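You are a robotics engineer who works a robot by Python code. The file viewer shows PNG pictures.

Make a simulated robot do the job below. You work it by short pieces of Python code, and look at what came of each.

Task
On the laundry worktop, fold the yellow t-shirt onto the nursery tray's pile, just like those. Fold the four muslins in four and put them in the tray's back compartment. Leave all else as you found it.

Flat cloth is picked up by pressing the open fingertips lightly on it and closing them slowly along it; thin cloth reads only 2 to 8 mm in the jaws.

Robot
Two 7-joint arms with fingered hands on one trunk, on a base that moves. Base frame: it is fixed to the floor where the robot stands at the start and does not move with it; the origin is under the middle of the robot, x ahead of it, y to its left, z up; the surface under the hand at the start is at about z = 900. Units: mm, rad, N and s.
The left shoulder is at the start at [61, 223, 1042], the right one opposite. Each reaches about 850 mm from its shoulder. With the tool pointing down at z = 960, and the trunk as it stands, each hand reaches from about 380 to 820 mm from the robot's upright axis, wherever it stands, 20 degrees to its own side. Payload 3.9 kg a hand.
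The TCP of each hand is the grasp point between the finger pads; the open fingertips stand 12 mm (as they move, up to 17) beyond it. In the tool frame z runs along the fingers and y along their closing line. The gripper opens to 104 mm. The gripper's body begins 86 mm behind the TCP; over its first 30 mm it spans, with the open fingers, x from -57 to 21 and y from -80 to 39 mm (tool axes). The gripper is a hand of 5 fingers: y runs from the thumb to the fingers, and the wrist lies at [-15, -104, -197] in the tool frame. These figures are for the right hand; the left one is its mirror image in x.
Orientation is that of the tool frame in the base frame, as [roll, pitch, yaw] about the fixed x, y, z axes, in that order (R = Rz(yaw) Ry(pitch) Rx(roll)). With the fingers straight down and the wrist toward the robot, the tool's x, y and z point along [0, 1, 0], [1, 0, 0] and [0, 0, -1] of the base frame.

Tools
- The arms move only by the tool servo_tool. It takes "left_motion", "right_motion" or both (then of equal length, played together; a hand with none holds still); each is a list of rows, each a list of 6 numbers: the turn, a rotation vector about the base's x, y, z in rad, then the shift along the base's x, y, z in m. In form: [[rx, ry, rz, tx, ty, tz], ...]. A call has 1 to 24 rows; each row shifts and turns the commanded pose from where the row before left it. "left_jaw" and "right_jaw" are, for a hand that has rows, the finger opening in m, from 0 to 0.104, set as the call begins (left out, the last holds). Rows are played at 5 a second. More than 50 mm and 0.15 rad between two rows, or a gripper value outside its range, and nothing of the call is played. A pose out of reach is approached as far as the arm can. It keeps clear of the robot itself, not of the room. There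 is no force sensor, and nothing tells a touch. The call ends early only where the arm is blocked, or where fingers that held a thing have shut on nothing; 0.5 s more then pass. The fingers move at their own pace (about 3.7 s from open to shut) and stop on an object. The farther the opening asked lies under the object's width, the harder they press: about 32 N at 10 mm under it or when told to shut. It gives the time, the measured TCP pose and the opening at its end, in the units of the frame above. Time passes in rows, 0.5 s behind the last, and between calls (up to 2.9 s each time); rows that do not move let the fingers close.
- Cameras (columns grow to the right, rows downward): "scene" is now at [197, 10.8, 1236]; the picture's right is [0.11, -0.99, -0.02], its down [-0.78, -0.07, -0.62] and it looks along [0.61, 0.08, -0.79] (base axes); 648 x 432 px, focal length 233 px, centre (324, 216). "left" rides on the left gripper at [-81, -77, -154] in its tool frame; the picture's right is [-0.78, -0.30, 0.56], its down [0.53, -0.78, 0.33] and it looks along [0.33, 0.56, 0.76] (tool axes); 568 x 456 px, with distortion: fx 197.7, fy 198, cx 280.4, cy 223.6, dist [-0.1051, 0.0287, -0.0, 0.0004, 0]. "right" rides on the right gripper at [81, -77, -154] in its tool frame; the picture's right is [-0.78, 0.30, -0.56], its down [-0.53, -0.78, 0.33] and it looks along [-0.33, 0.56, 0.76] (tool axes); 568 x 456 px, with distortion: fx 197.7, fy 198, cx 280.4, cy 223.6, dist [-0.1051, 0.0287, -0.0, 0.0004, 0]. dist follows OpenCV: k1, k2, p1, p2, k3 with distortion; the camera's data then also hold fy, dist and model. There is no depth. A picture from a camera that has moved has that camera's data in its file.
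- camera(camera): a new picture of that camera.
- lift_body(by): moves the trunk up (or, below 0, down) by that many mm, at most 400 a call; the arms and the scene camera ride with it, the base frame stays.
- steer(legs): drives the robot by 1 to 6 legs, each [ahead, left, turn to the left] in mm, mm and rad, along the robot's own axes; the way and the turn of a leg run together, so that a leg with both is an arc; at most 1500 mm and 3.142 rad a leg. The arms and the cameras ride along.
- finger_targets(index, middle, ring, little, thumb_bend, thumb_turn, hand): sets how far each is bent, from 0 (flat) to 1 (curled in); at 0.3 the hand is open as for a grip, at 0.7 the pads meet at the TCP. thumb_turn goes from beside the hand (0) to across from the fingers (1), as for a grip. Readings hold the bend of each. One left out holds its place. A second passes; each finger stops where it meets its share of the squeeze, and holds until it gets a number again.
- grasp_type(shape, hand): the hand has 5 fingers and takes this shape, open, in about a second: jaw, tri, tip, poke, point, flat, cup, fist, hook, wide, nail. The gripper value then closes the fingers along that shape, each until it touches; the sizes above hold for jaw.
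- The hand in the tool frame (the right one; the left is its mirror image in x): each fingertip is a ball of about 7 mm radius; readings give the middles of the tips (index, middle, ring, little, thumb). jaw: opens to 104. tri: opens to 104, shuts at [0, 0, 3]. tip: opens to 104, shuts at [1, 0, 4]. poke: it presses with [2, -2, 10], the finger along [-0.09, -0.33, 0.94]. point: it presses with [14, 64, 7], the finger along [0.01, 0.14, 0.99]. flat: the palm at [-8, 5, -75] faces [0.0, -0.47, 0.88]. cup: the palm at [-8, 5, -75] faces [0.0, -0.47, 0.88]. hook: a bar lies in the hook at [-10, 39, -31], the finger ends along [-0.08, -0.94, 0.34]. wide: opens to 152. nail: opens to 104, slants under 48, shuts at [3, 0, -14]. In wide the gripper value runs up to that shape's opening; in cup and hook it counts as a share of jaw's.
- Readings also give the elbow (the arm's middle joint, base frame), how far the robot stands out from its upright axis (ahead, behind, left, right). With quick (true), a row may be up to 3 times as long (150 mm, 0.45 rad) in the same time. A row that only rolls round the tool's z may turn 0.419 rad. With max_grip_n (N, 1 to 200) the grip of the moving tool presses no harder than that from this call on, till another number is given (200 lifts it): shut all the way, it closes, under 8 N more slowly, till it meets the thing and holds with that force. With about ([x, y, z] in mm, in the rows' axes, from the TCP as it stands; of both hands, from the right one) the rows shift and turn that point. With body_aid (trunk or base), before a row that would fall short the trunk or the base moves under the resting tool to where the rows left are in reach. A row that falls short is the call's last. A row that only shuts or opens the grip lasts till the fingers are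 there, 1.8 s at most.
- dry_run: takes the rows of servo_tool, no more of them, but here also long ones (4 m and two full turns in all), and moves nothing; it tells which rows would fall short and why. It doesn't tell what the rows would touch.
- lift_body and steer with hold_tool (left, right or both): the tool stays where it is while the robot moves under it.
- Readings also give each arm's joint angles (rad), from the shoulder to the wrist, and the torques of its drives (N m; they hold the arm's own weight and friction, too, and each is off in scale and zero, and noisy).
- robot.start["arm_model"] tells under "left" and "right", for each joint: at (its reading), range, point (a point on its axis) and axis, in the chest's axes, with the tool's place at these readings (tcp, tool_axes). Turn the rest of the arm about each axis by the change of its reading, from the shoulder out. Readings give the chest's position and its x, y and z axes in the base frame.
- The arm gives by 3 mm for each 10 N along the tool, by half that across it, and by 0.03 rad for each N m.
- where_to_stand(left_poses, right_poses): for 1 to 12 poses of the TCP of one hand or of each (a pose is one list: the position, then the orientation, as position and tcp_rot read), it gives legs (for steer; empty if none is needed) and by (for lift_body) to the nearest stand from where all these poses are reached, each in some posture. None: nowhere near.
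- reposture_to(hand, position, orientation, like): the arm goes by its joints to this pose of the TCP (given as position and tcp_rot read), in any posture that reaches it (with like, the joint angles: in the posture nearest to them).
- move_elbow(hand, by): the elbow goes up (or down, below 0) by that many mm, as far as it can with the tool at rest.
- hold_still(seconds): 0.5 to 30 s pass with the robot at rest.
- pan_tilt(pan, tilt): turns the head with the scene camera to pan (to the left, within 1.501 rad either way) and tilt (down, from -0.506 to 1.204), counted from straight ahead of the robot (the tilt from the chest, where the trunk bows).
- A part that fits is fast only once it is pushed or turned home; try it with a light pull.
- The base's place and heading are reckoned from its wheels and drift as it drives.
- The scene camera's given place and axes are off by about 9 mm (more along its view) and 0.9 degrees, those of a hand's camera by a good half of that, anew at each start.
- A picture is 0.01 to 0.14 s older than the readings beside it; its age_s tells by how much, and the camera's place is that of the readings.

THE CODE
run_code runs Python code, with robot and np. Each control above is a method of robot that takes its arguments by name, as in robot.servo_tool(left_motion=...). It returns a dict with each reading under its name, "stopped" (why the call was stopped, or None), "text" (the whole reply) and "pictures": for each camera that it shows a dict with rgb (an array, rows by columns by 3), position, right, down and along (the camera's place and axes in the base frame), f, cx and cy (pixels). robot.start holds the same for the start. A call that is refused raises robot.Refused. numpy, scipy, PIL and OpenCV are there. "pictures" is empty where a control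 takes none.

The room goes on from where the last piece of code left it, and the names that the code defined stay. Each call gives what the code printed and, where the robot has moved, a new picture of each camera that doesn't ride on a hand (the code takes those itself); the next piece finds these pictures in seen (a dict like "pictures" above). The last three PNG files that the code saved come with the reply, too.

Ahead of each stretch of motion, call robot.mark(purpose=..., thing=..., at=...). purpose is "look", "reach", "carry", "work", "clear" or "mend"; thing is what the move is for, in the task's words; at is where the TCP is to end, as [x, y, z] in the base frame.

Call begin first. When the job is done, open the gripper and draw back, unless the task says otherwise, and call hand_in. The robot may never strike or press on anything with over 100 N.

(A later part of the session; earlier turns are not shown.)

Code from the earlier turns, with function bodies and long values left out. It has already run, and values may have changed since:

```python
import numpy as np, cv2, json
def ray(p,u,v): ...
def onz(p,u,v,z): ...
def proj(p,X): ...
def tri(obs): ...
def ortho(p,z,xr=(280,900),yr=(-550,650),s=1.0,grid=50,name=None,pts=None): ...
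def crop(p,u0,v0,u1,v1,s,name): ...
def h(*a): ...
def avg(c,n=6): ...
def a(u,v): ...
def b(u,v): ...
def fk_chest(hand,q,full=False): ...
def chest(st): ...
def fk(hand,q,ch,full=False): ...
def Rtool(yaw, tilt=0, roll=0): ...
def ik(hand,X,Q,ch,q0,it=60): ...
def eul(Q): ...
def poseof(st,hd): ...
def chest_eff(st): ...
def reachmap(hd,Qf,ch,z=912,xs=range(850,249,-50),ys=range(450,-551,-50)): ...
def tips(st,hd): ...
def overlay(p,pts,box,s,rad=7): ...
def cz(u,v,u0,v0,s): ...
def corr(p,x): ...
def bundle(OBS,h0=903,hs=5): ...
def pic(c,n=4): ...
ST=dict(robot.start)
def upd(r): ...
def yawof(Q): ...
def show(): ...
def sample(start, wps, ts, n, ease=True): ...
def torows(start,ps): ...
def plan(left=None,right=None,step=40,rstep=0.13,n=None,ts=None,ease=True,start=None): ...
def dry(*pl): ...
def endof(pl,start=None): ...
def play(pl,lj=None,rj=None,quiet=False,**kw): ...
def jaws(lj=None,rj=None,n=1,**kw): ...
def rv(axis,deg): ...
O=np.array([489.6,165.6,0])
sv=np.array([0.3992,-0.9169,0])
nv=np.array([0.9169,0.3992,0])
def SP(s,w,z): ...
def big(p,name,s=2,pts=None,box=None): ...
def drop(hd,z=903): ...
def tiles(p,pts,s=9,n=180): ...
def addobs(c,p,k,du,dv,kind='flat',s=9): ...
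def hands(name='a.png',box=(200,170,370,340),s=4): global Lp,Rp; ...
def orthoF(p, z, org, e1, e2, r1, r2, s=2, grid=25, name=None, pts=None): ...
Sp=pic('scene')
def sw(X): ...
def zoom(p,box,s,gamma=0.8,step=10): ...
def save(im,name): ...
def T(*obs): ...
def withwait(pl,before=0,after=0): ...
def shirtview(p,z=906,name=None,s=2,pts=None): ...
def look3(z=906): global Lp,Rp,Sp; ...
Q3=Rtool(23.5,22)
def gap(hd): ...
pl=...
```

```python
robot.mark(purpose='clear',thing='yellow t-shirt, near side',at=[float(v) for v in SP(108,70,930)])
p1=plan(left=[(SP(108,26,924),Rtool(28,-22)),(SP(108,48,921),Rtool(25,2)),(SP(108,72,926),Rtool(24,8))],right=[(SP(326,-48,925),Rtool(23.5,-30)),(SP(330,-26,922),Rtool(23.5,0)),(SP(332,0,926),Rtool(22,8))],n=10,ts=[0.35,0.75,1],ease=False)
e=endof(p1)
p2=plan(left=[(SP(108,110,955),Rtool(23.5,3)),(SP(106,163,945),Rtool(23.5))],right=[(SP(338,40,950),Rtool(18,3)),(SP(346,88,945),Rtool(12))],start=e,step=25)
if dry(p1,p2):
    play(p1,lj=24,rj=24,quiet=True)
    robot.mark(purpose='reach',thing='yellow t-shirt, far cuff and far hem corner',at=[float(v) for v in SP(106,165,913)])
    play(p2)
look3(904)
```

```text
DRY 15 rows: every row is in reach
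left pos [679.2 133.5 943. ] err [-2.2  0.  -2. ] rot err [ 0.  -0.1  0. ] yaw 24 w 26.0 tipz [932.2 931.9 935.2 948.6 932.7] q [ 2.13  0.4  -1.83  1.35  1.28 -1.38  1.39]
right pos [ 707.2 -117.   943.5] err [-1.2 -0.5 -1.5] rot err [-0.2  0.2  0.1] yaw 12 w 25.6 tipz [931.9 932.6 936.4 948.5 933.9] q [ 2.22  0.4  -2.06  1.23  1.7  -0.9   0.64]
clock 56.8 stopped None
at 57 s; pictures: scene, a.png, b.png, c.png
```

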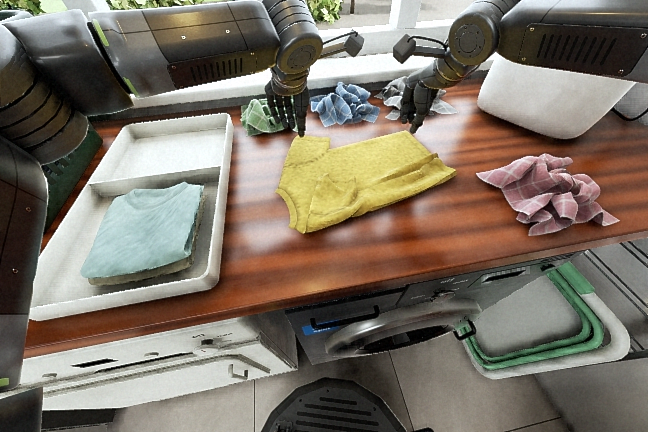

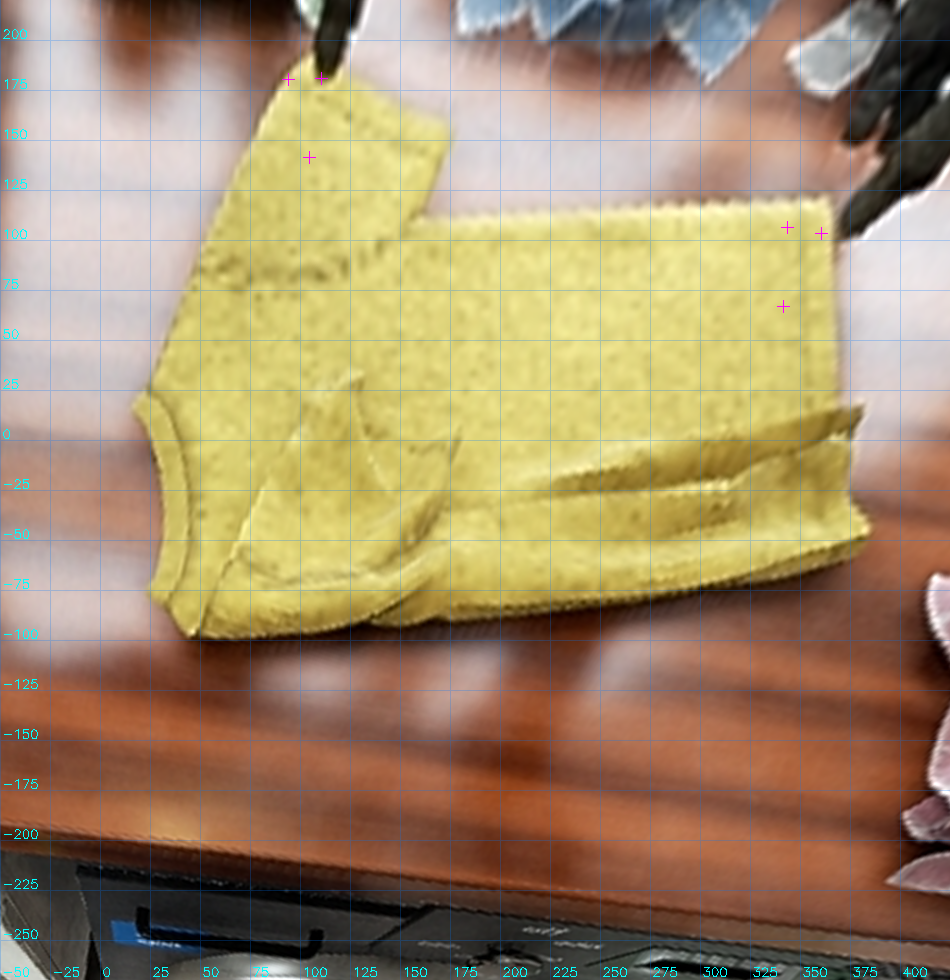

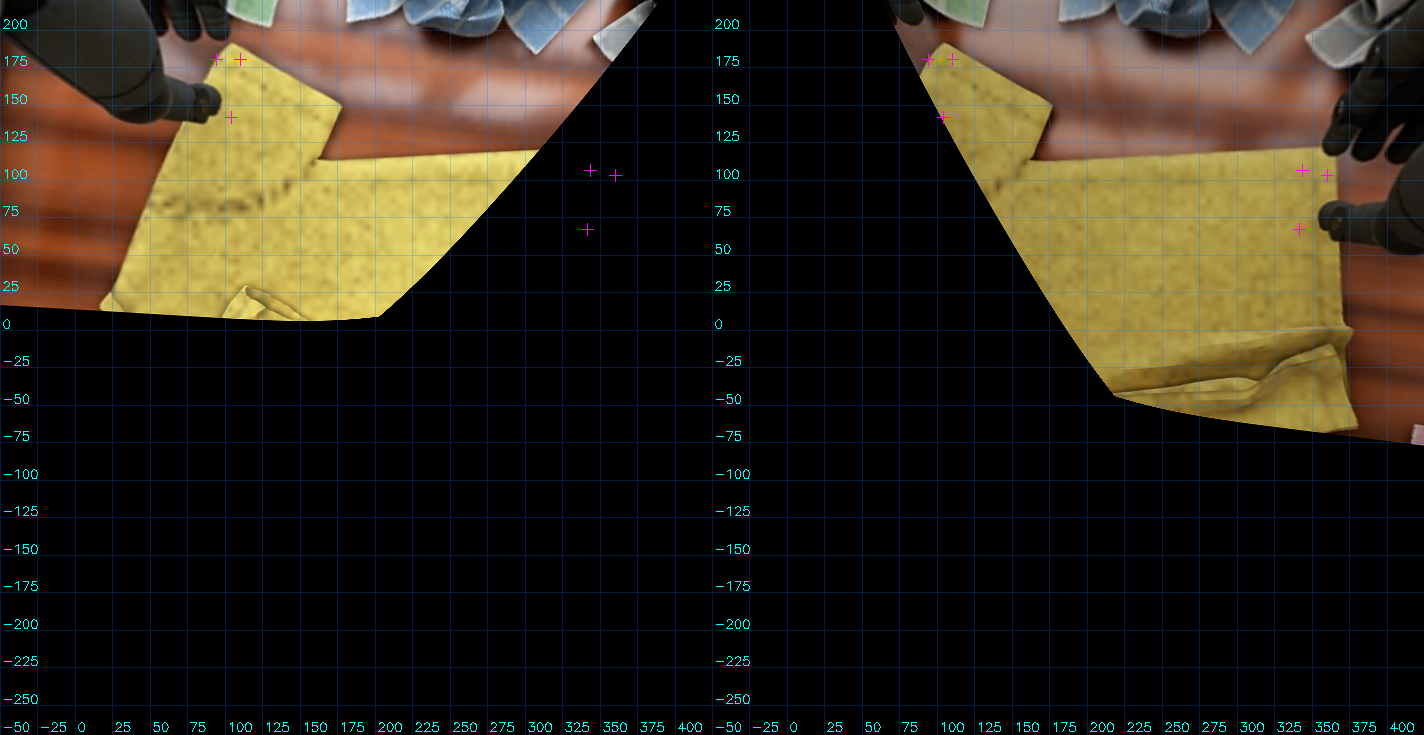

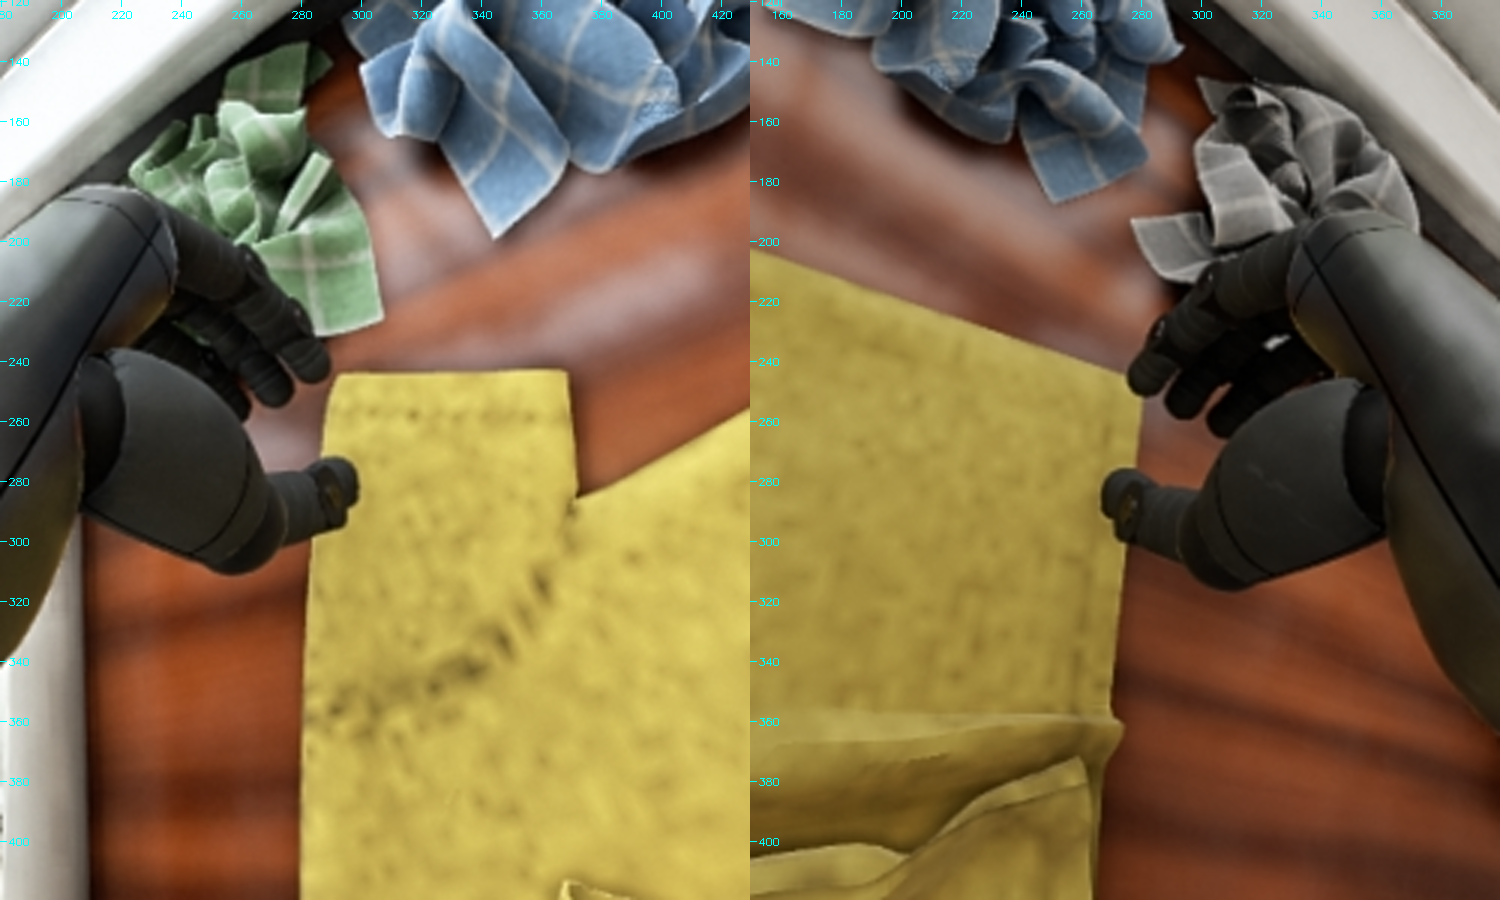

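```python
def cdir(yaw): return np.array([np.cos(np.radians(yaw)),np.sin(np.radians(yaw)),0])
yl,yr=14,-13
QLf,QRf=Rtool(yl),Rtool(yr)
GL=SP(106,191,913.3)-cdir(yl)*(41-21)+np.array([2.2,0,0]); GR=SP(364,122,913.3)-cdir(yr)*(38-21)+np.array([1.2,0.5,0])
print(sw(GL),sw(GR))
p1=plan(left=[(GL+[0,0,12],QLf),(GL,QLf)],right=[(GR+[0,0,12],QRf),(GR,QRf)],step=12)
if dry(p1):
    play(p1);hands('b.png')
    p2=withwait(plan(left=[(GL-cdir(yl)*12-[0,0,.4],QLf)],right=[(GR-cdir(yr)*12-[0,0,.4],QRf)],n=6,ease=False),0,2)
    play(p2,lj=0,rj=0,max_grip_n=20);print(gap('left'),gap('right'));hands()
```

```text
[104. 173. 913.] [354. 110. 913.]
DRY 6 rows: every row is in reach
left pos [687.3 140.2 912.8] err [-2.5  0.4 -0.5] rot err [0.1 0.1 0.2] yaw 14 w 24.4 tipz [903.2 902.3 904.6 918.1 902.6] q [ 2.06  0.45 -1.83  1.37  1.24 -1.25  1.25]
right pos [ 730.2 -115.8  913. ] err [-1.2 -0.7 -0.3] rot err [-0.3  0.2  0. ] yaw -13 w 26.0 tipz [901.4 902.1 906.  918.2 903.3] q [ 2.13  0.26 -2.06  1.09  1.48 -1.08  1.13]
clock 58.4 stopped None
left pos [676.  137.2 912.2] err [-2.2  0.3 -0.7] rot err [ 0.  -0.1  0.3] yaw 14 w 3.6 tipz [900.9 902.3 905.1 917.3 905.3] q [ 2.07  0.47 -1.83  1.43  1.23 -1.27  1.29]
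right pos [ 718.5 -112.9  913.4] err [-1.2 -0.5  0.5] rot err [-0.2  0.1  0.1] yaw -13 w 0.0 tipz [902.4 901.3 906.3 918.6 902.5] q [ 2.15  0.28 -2.06  1.16  1.46 -1.08  1.18]
clock 60.8 stopped None
[11.8  8.4] [4.1 4.5]
at 61 s; pictures: scene, b.png, a.png
```

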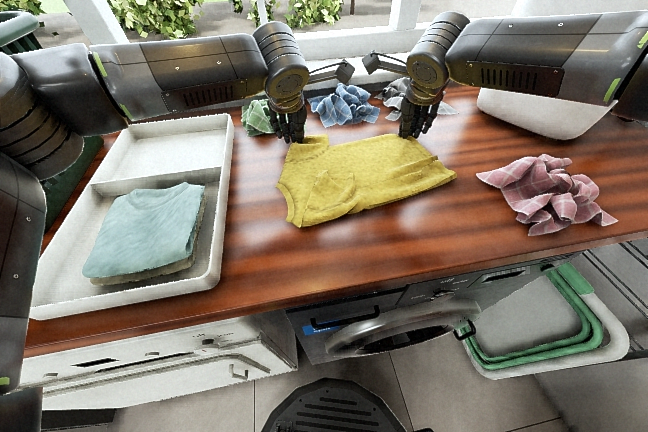

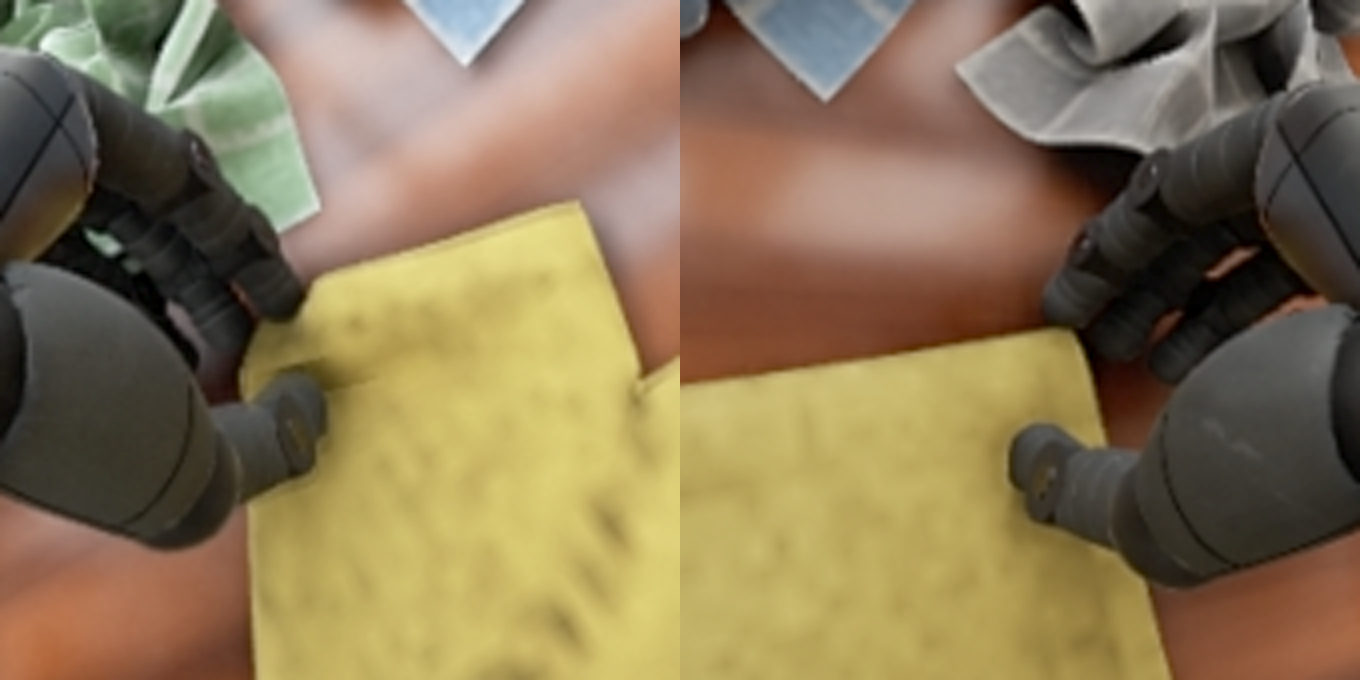

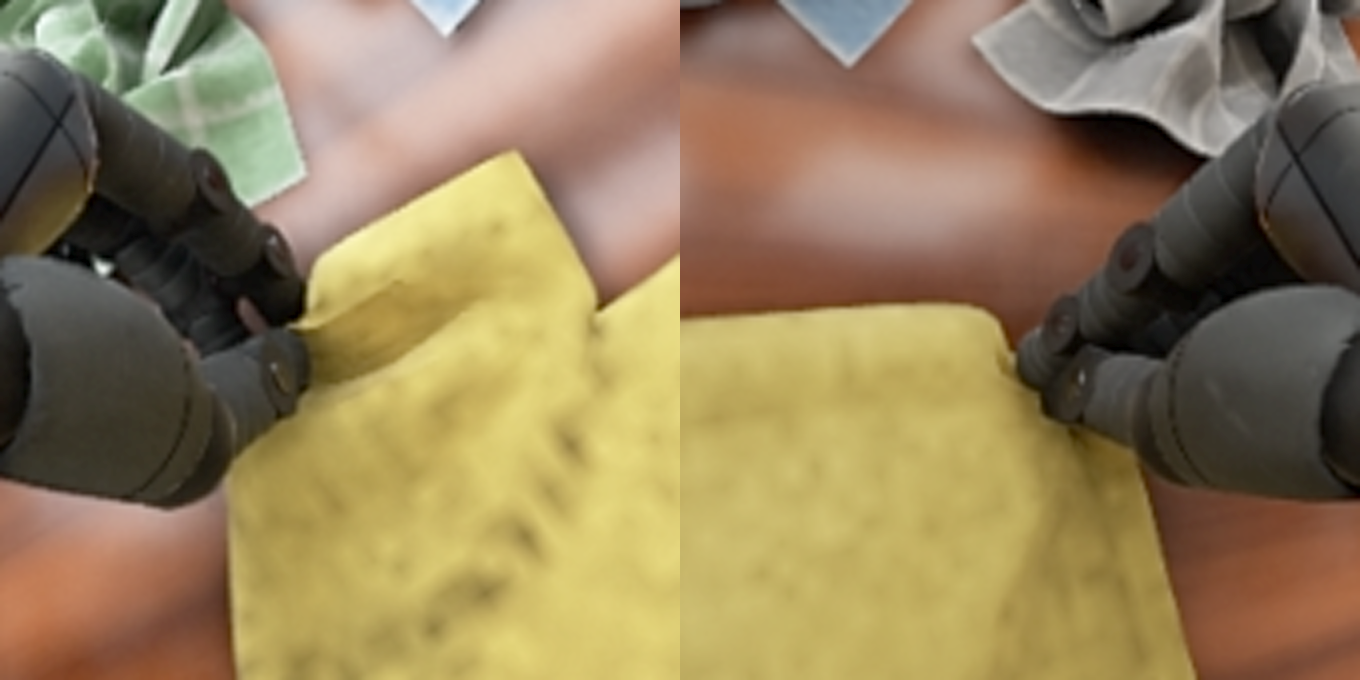

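```python
look3(904);print(ST['right_fingertips'])
save(zoom(Sp,(370,110,470,200),11),'c.png')
```

```text
[[6.9, 1.2, 4.0], [-12.0, 1.6, 5.1], [-27.5, -0.2, 0.2], [-42.8, 1.4, -12.0], [-0.9, -2.9, 3.9]]
at 61 s; pictures: a.png, b.png, c.png
```

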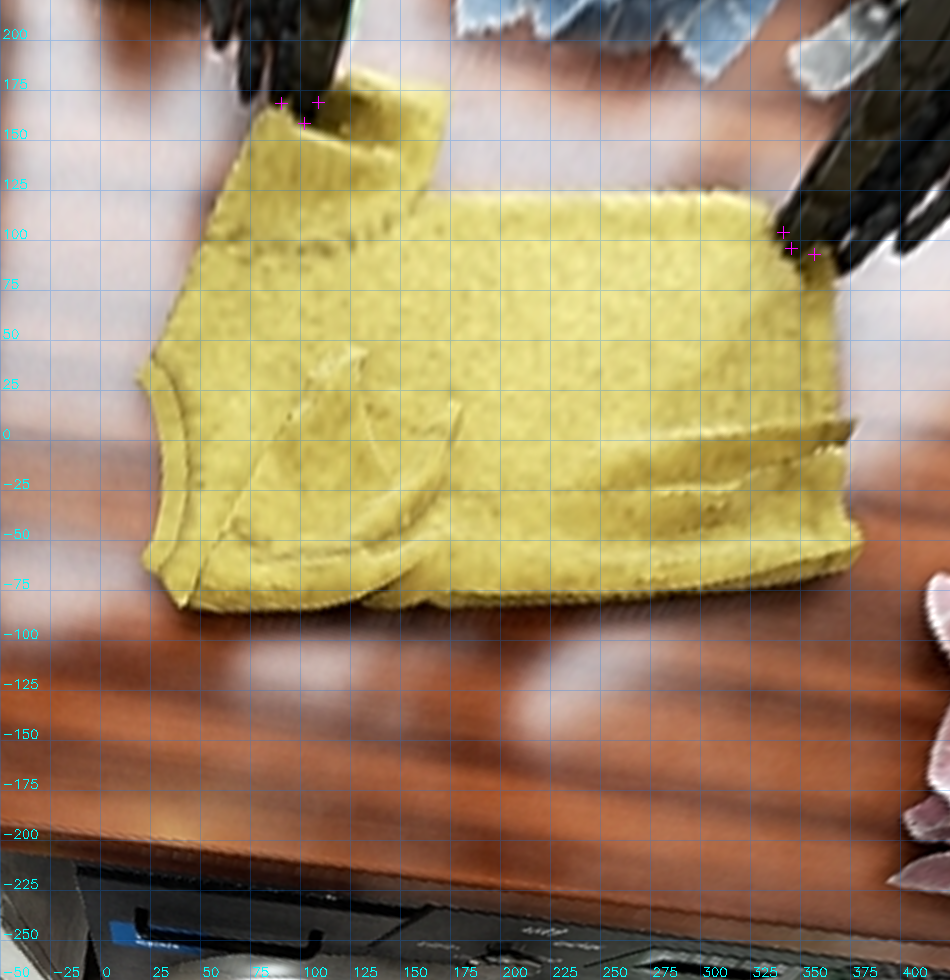

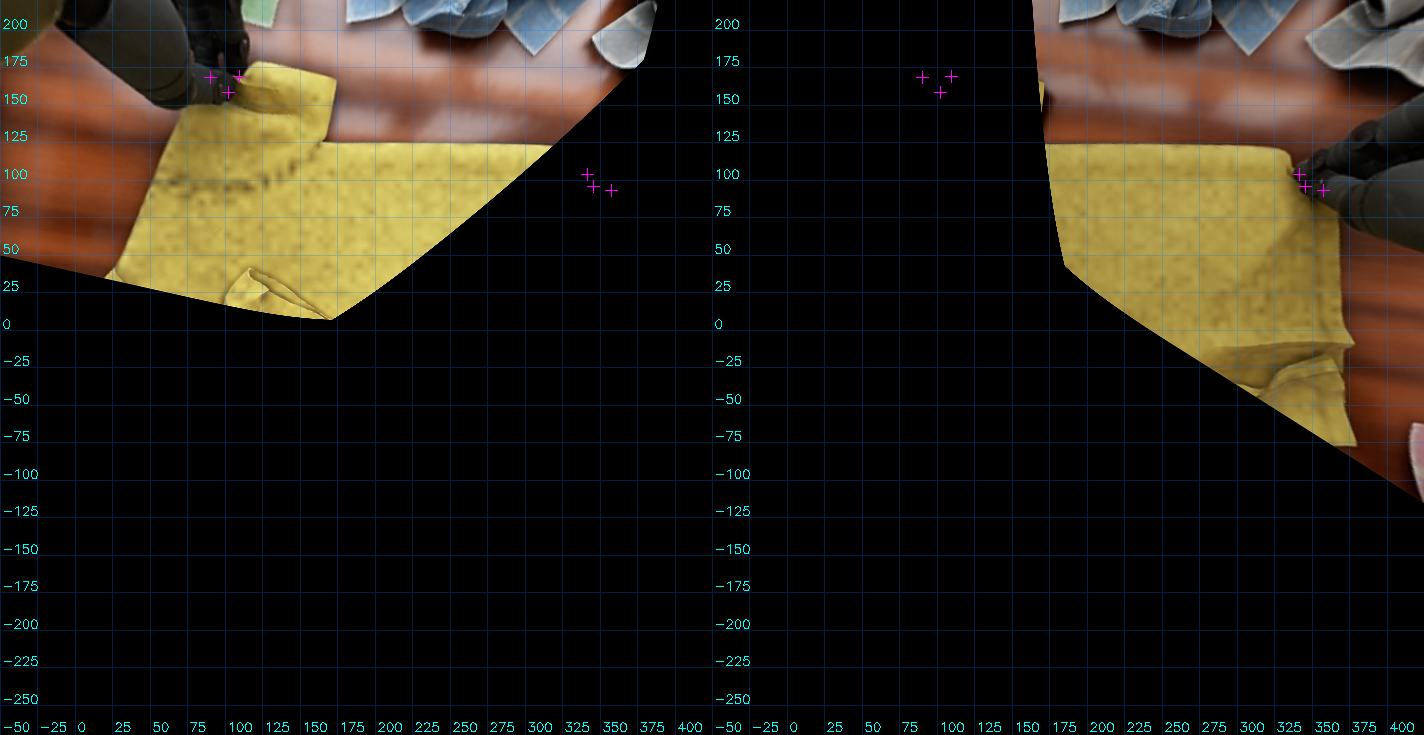

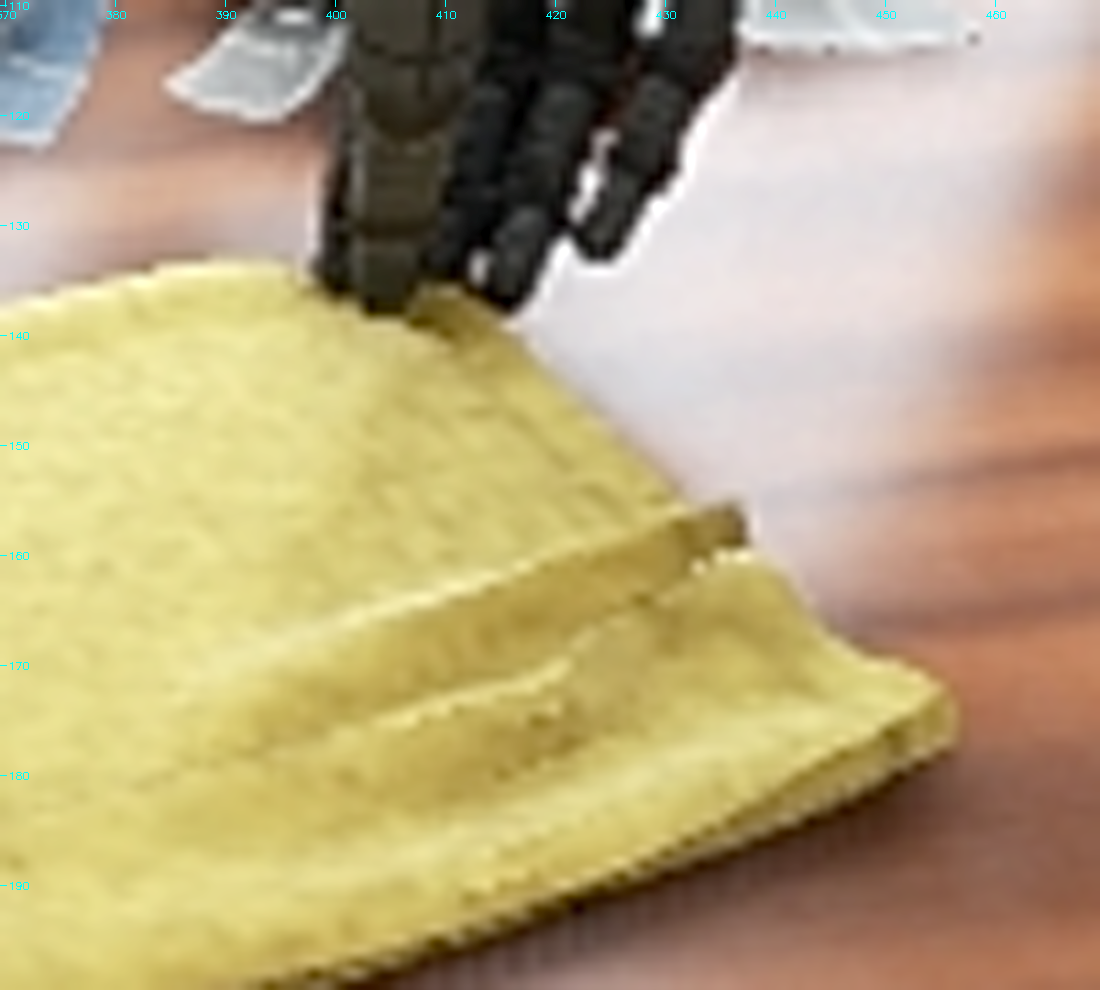

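```python
robot.mark(purpose='work',thing='yellow t-shirt, fold the far side in',at=[float(v) for v in SP(103,-42,925)])
pl=plan(left=[(SP(103,140,945),Rtool(15,2)),(SP(103,100,980),Rtool(17,8)),(SP(103,60,992),Rtool(19,15))],right=[(SP(347,94,926),Rtool(-8,2)),(SP(348,82,938),Rtool(2,8)),(SP(348,68,942),Rtool(13,16))],step=24)
if dry(pl): play(pl)
print(gap('left'),gap('right'));look3(904)
```

```text
DRY 7 rows: every row is in reach
left pos [584.5  95.  989.9] err [-1.2 -0.1 -2.1] rot err [ 0.2 -0.2 -0.1] yaw 19 w 2.4 tipz [982.  982.2 984.3 995.5 983. ] q [ 2.29  0.45 -1.82  1.88  1.1  -1.56  1.75]
right pos [ 690.5 -127.2  940.4] err [-0.4 -0.9 -1.6] rot err [ 0. -0.  0.] yaw 13 w 0.0 tipz [930.1 928.7 933.2 945.3 931.2] q [ 2.24  0.6  -2.07  1.61  1.13 -0.72  1.11]
clock 63.2 stopped None
[10.9  6.5] [0.8 1.4]
at 63 s; pictures: scene, a.png, b.png, c.png
```

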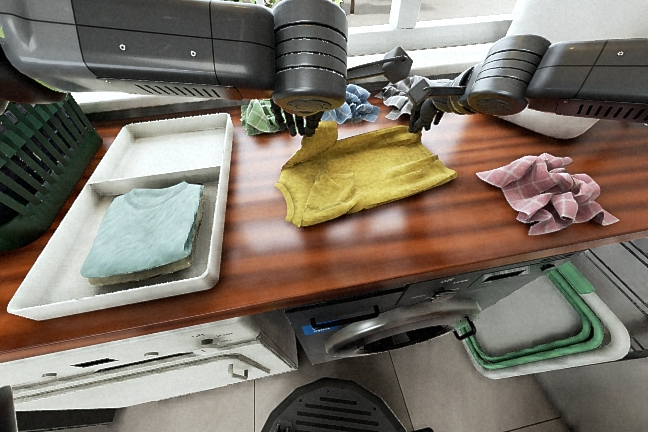

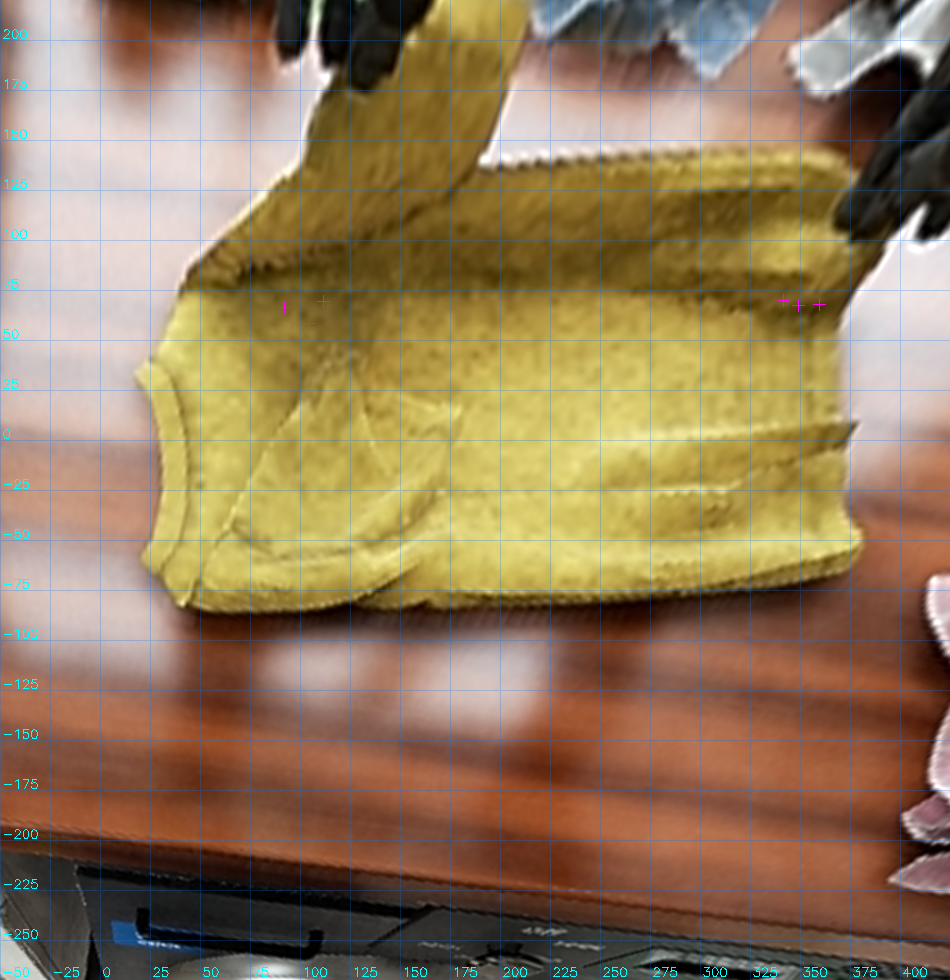

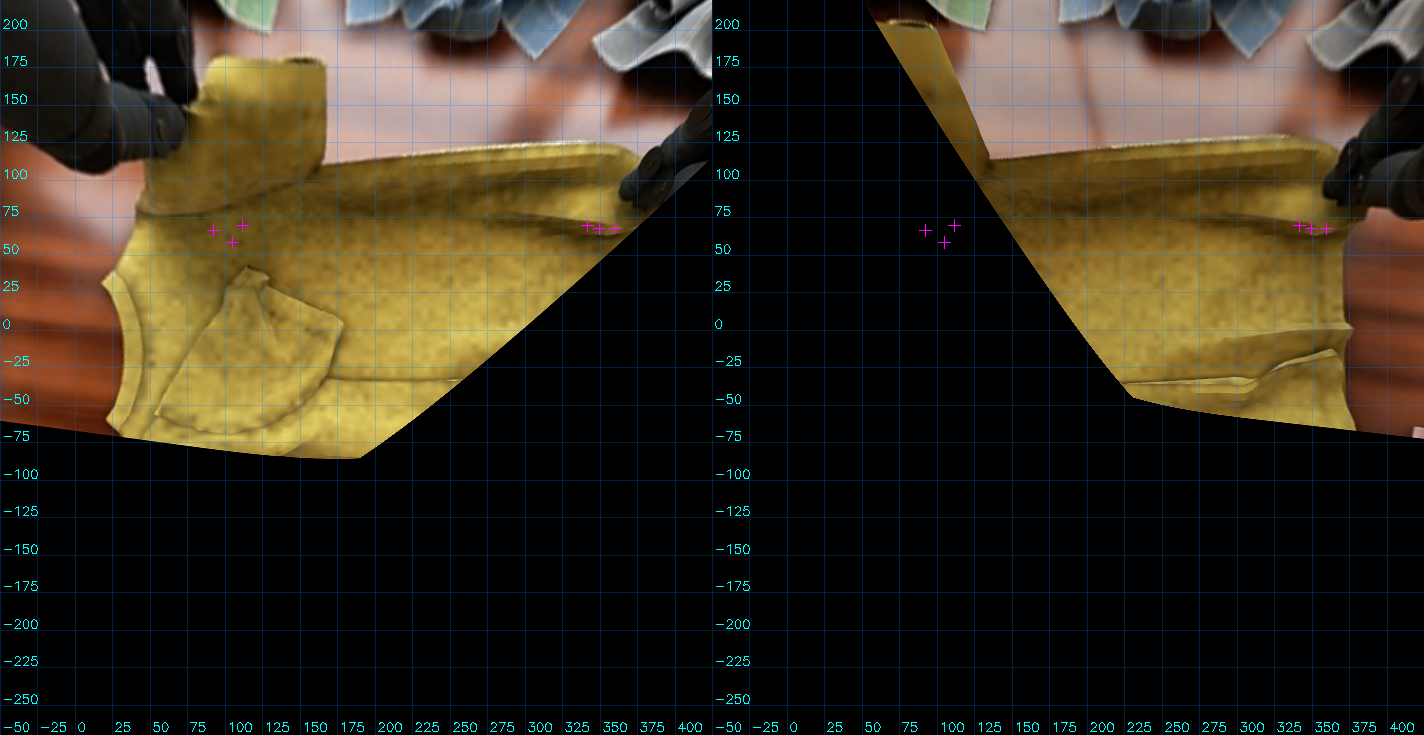

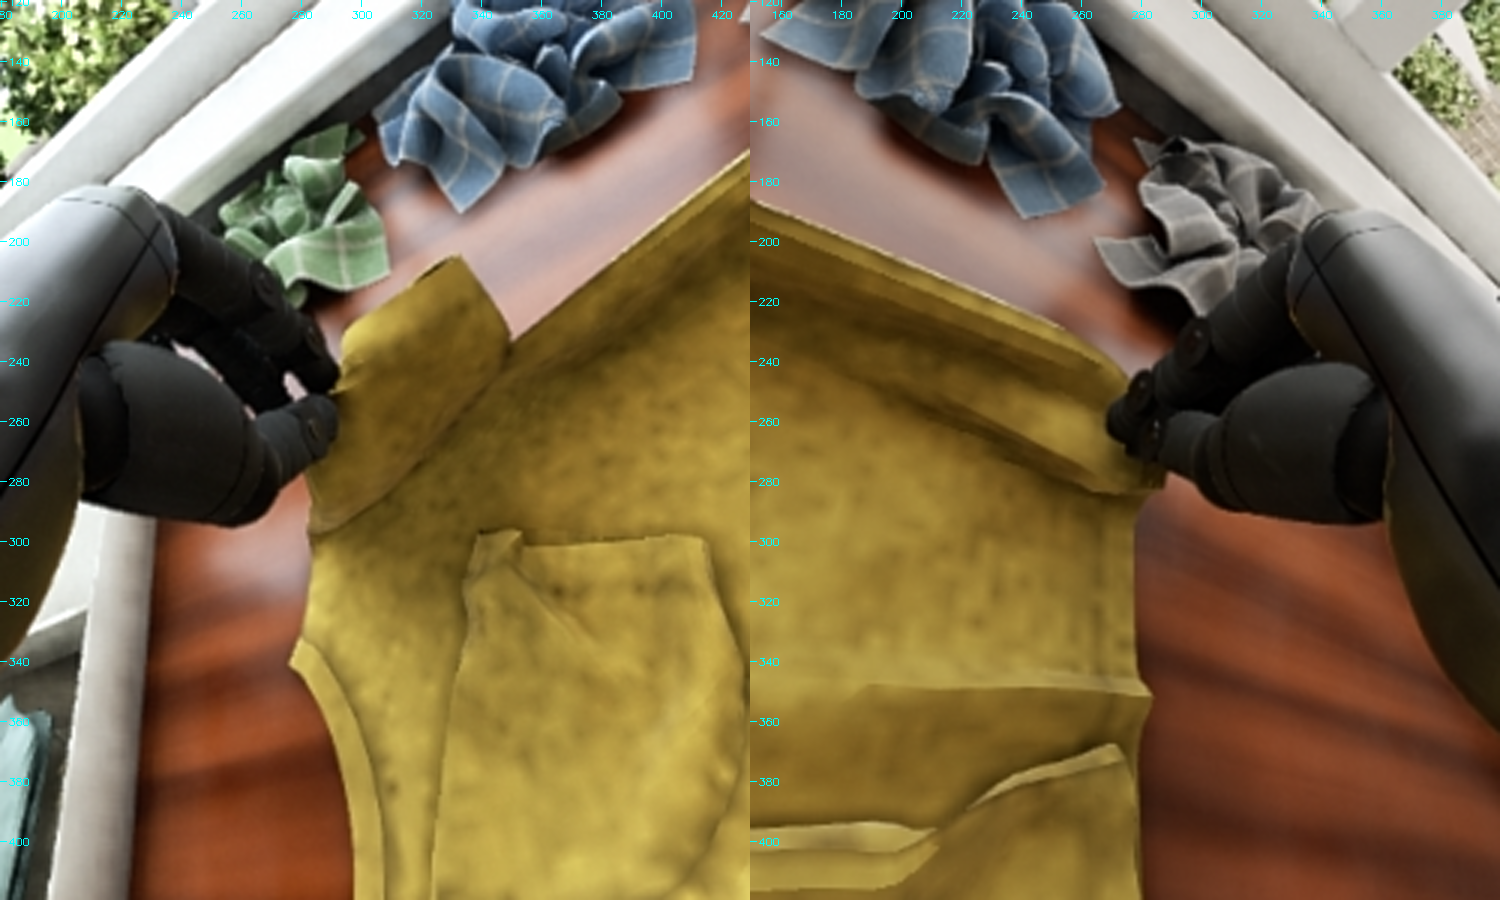

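```python
pl=plan(left=[(SP(104,15,982),Rtool(21,24)),(SP(105,-18,955),Rtool(23,33)),(SP(106,-34,930),Rtool(24,38))],right=[(SP(349,52,940),Rtool(22,25)),(SP(349,40,932),Rtool(29,34)),(SP(349,33,924),Rtool(33,40))],step=20)
if dry(pl): play(pl)
look3(906)
```

```text
DRY 8 rows: every row is in reach
left pos [499.3  54.7 928.6] err [-1.4 -0.1 -1.4] rot err [ 0.1  0.2 -0.2] yaw 24 w 2.4 tipz [926.1 923.5 923.9 934.1 921.6] q [ 2.24  0.08 -2.03  2.18  0.91 -2.    2.43]
right pos [ 658.6 -144.1  922.9] err [-0.6 -2.9 -1.1] rot err [ 0.1 -0.2  0. ] yaw 33 w 0.0 tipz [913.5 912.6 915.6 926.  915.1] q [ 1.79  0.98 -1.71  1.84  0.34 -0.3   1.25]
clock 65.3 stopped None
at 66 s; pictures: scene, a.png, b.png, c.png
```

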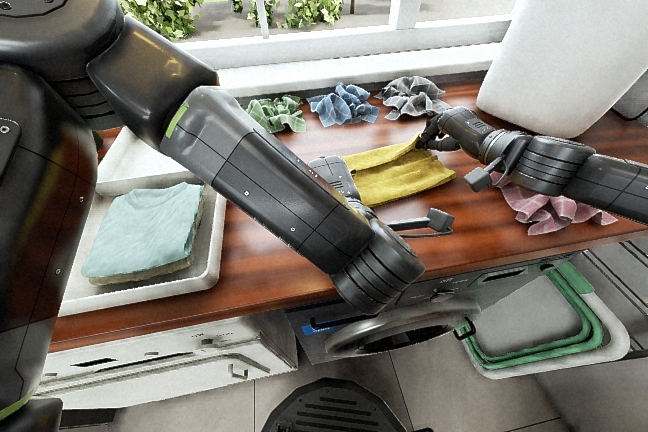

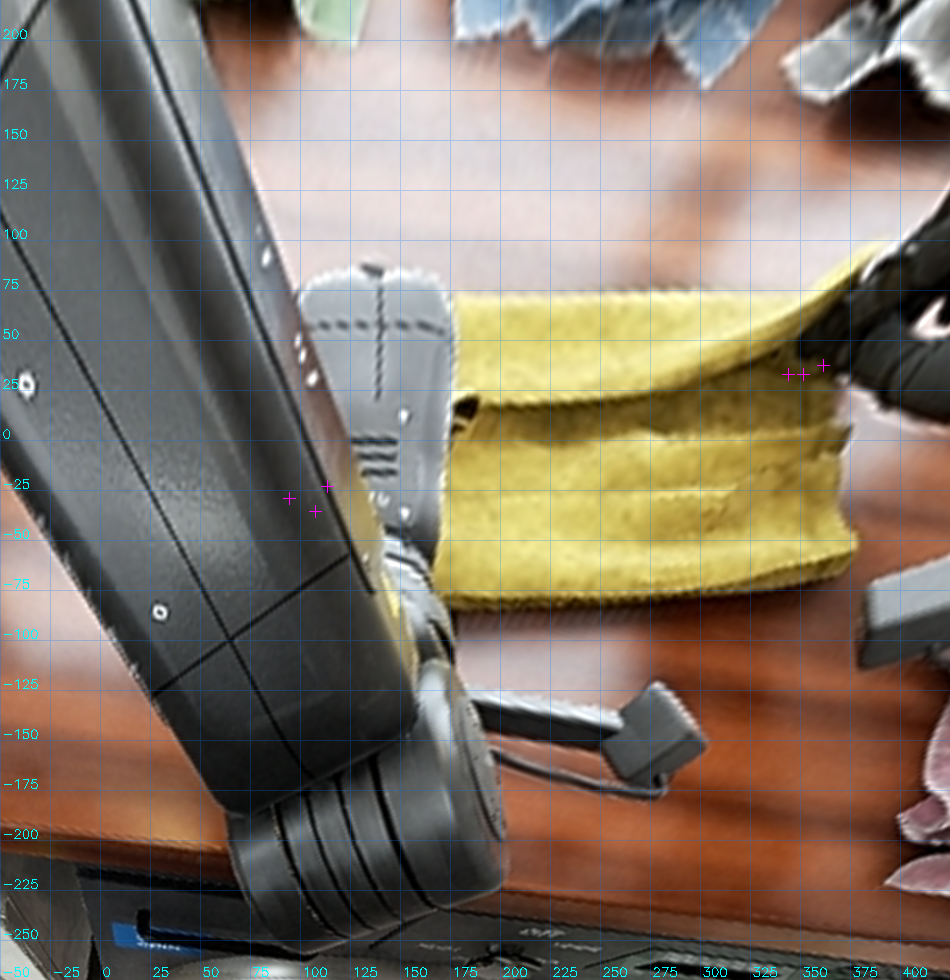

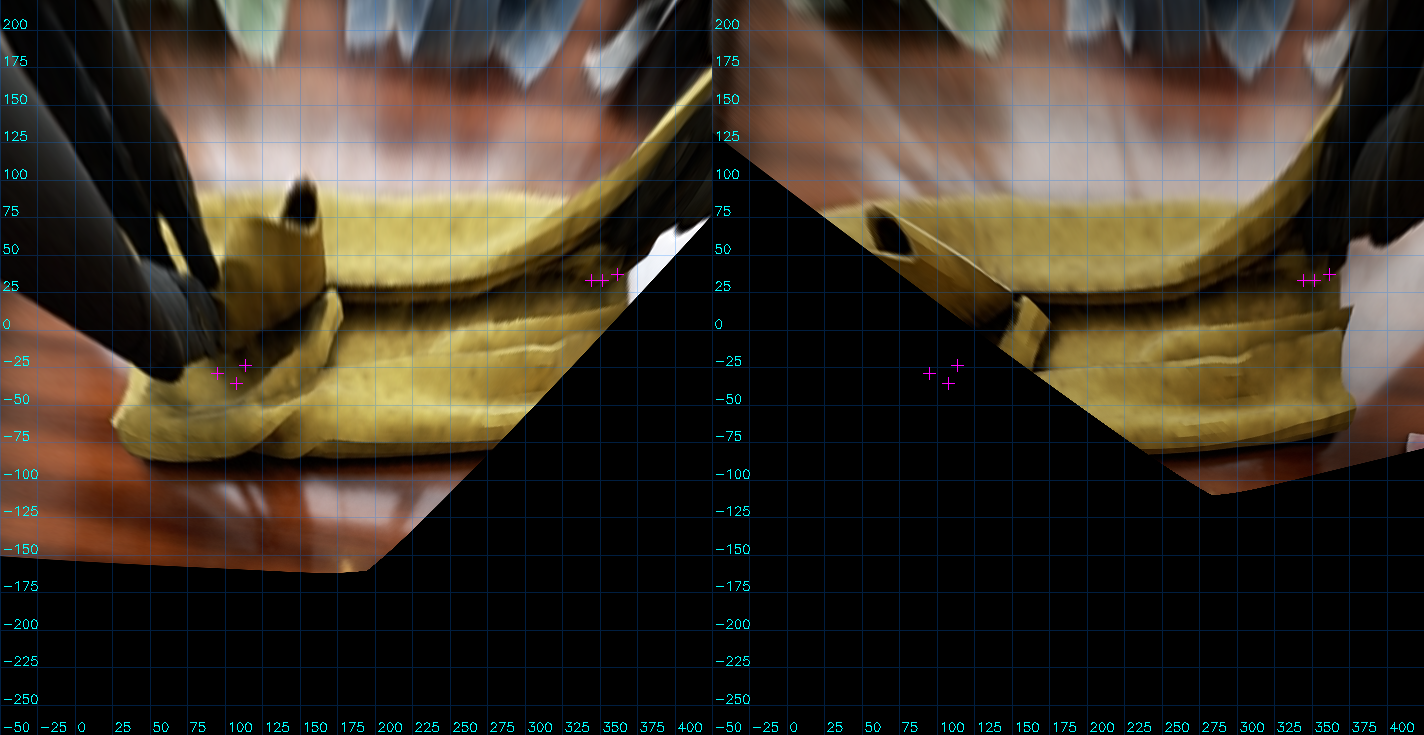

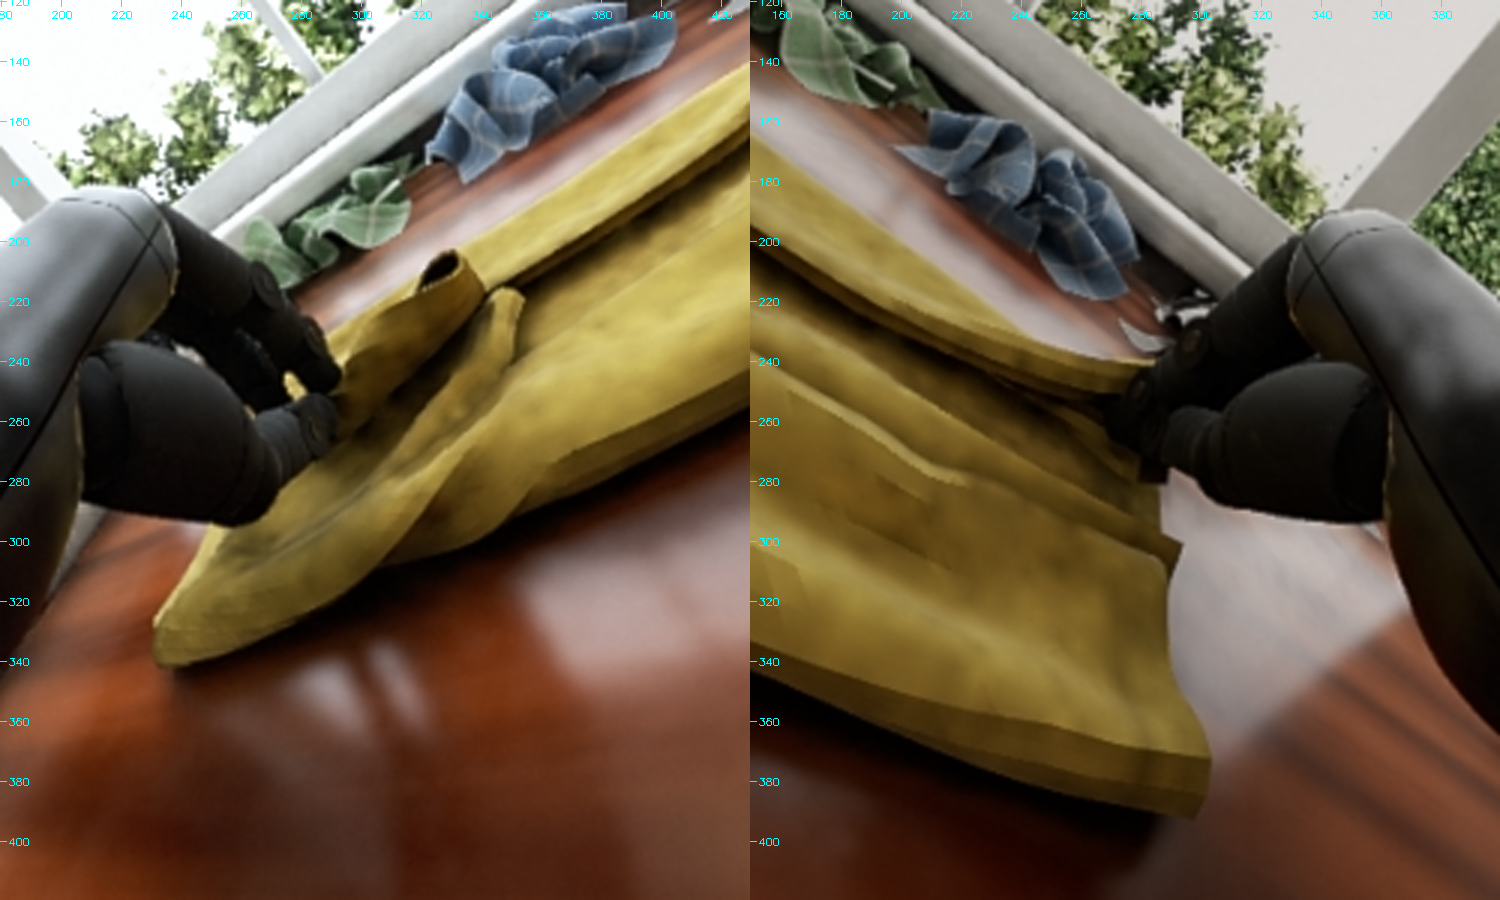

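```python
robot.mark(purpose='clear',thing='yellow t-shirt, far side',at=[float(v) for v in SP(60,-50,1010)])
pl=plan(left=[(SP(106,-42,932),Rtool(23,30)),(SP(106,-66,934),Rtool(20,16)),(SP(90,-70,975),Rtool(5,8)),(SP(30,-40,1020),Rtool(-20,0))],right=[(SP(349,24,927),Rtool(34,32)),(SP(350,2,932),Rtool(36,18)),(SP(356,-8,965),Rtool(48,8)),(SP(385,-20,1000),Rtool(72,0))],n=14,ts=[0.22,0.45,0.68,1],ease=False)
if dry(pl): play(pl,lj=30,rj=30)
def shirtview(p,z=906,name=None,s=2,pts=None): return orthoF(p,z,O,sv,nv,(-50,425),(-150,150),s=s,name=name,pts=pts)
look3(908)
```

```text
DRY 14 rows: every row is in reach
left pos [ 462.8  122.2 1018.4] err [-2.1  0.1 -1.6] rot err [-0.2 -0.  -0.1] yaw -20 w 30.4 tipz [1007.7 1008.  1010.5 1023.6 1008.3] q [ 2.33  0.86 -1.6   2.14  1.57 -1.33  0.99]
right pos [ 623.8 -196.3  998.4] err [-1.2 -0.9 -1.6] rot err [ 0.2 -0.1  0.1] yaw 72 w 30.4 tipz [ 987.4  987.4  990.8 1003.2  989. ] q [ 1.78  0.63 -1.03  1.16  1.78 -1.58 -0.68]
clock 70.8 stopped None
at 71 s; pictures: scene, a.png, b.png, c.png
```

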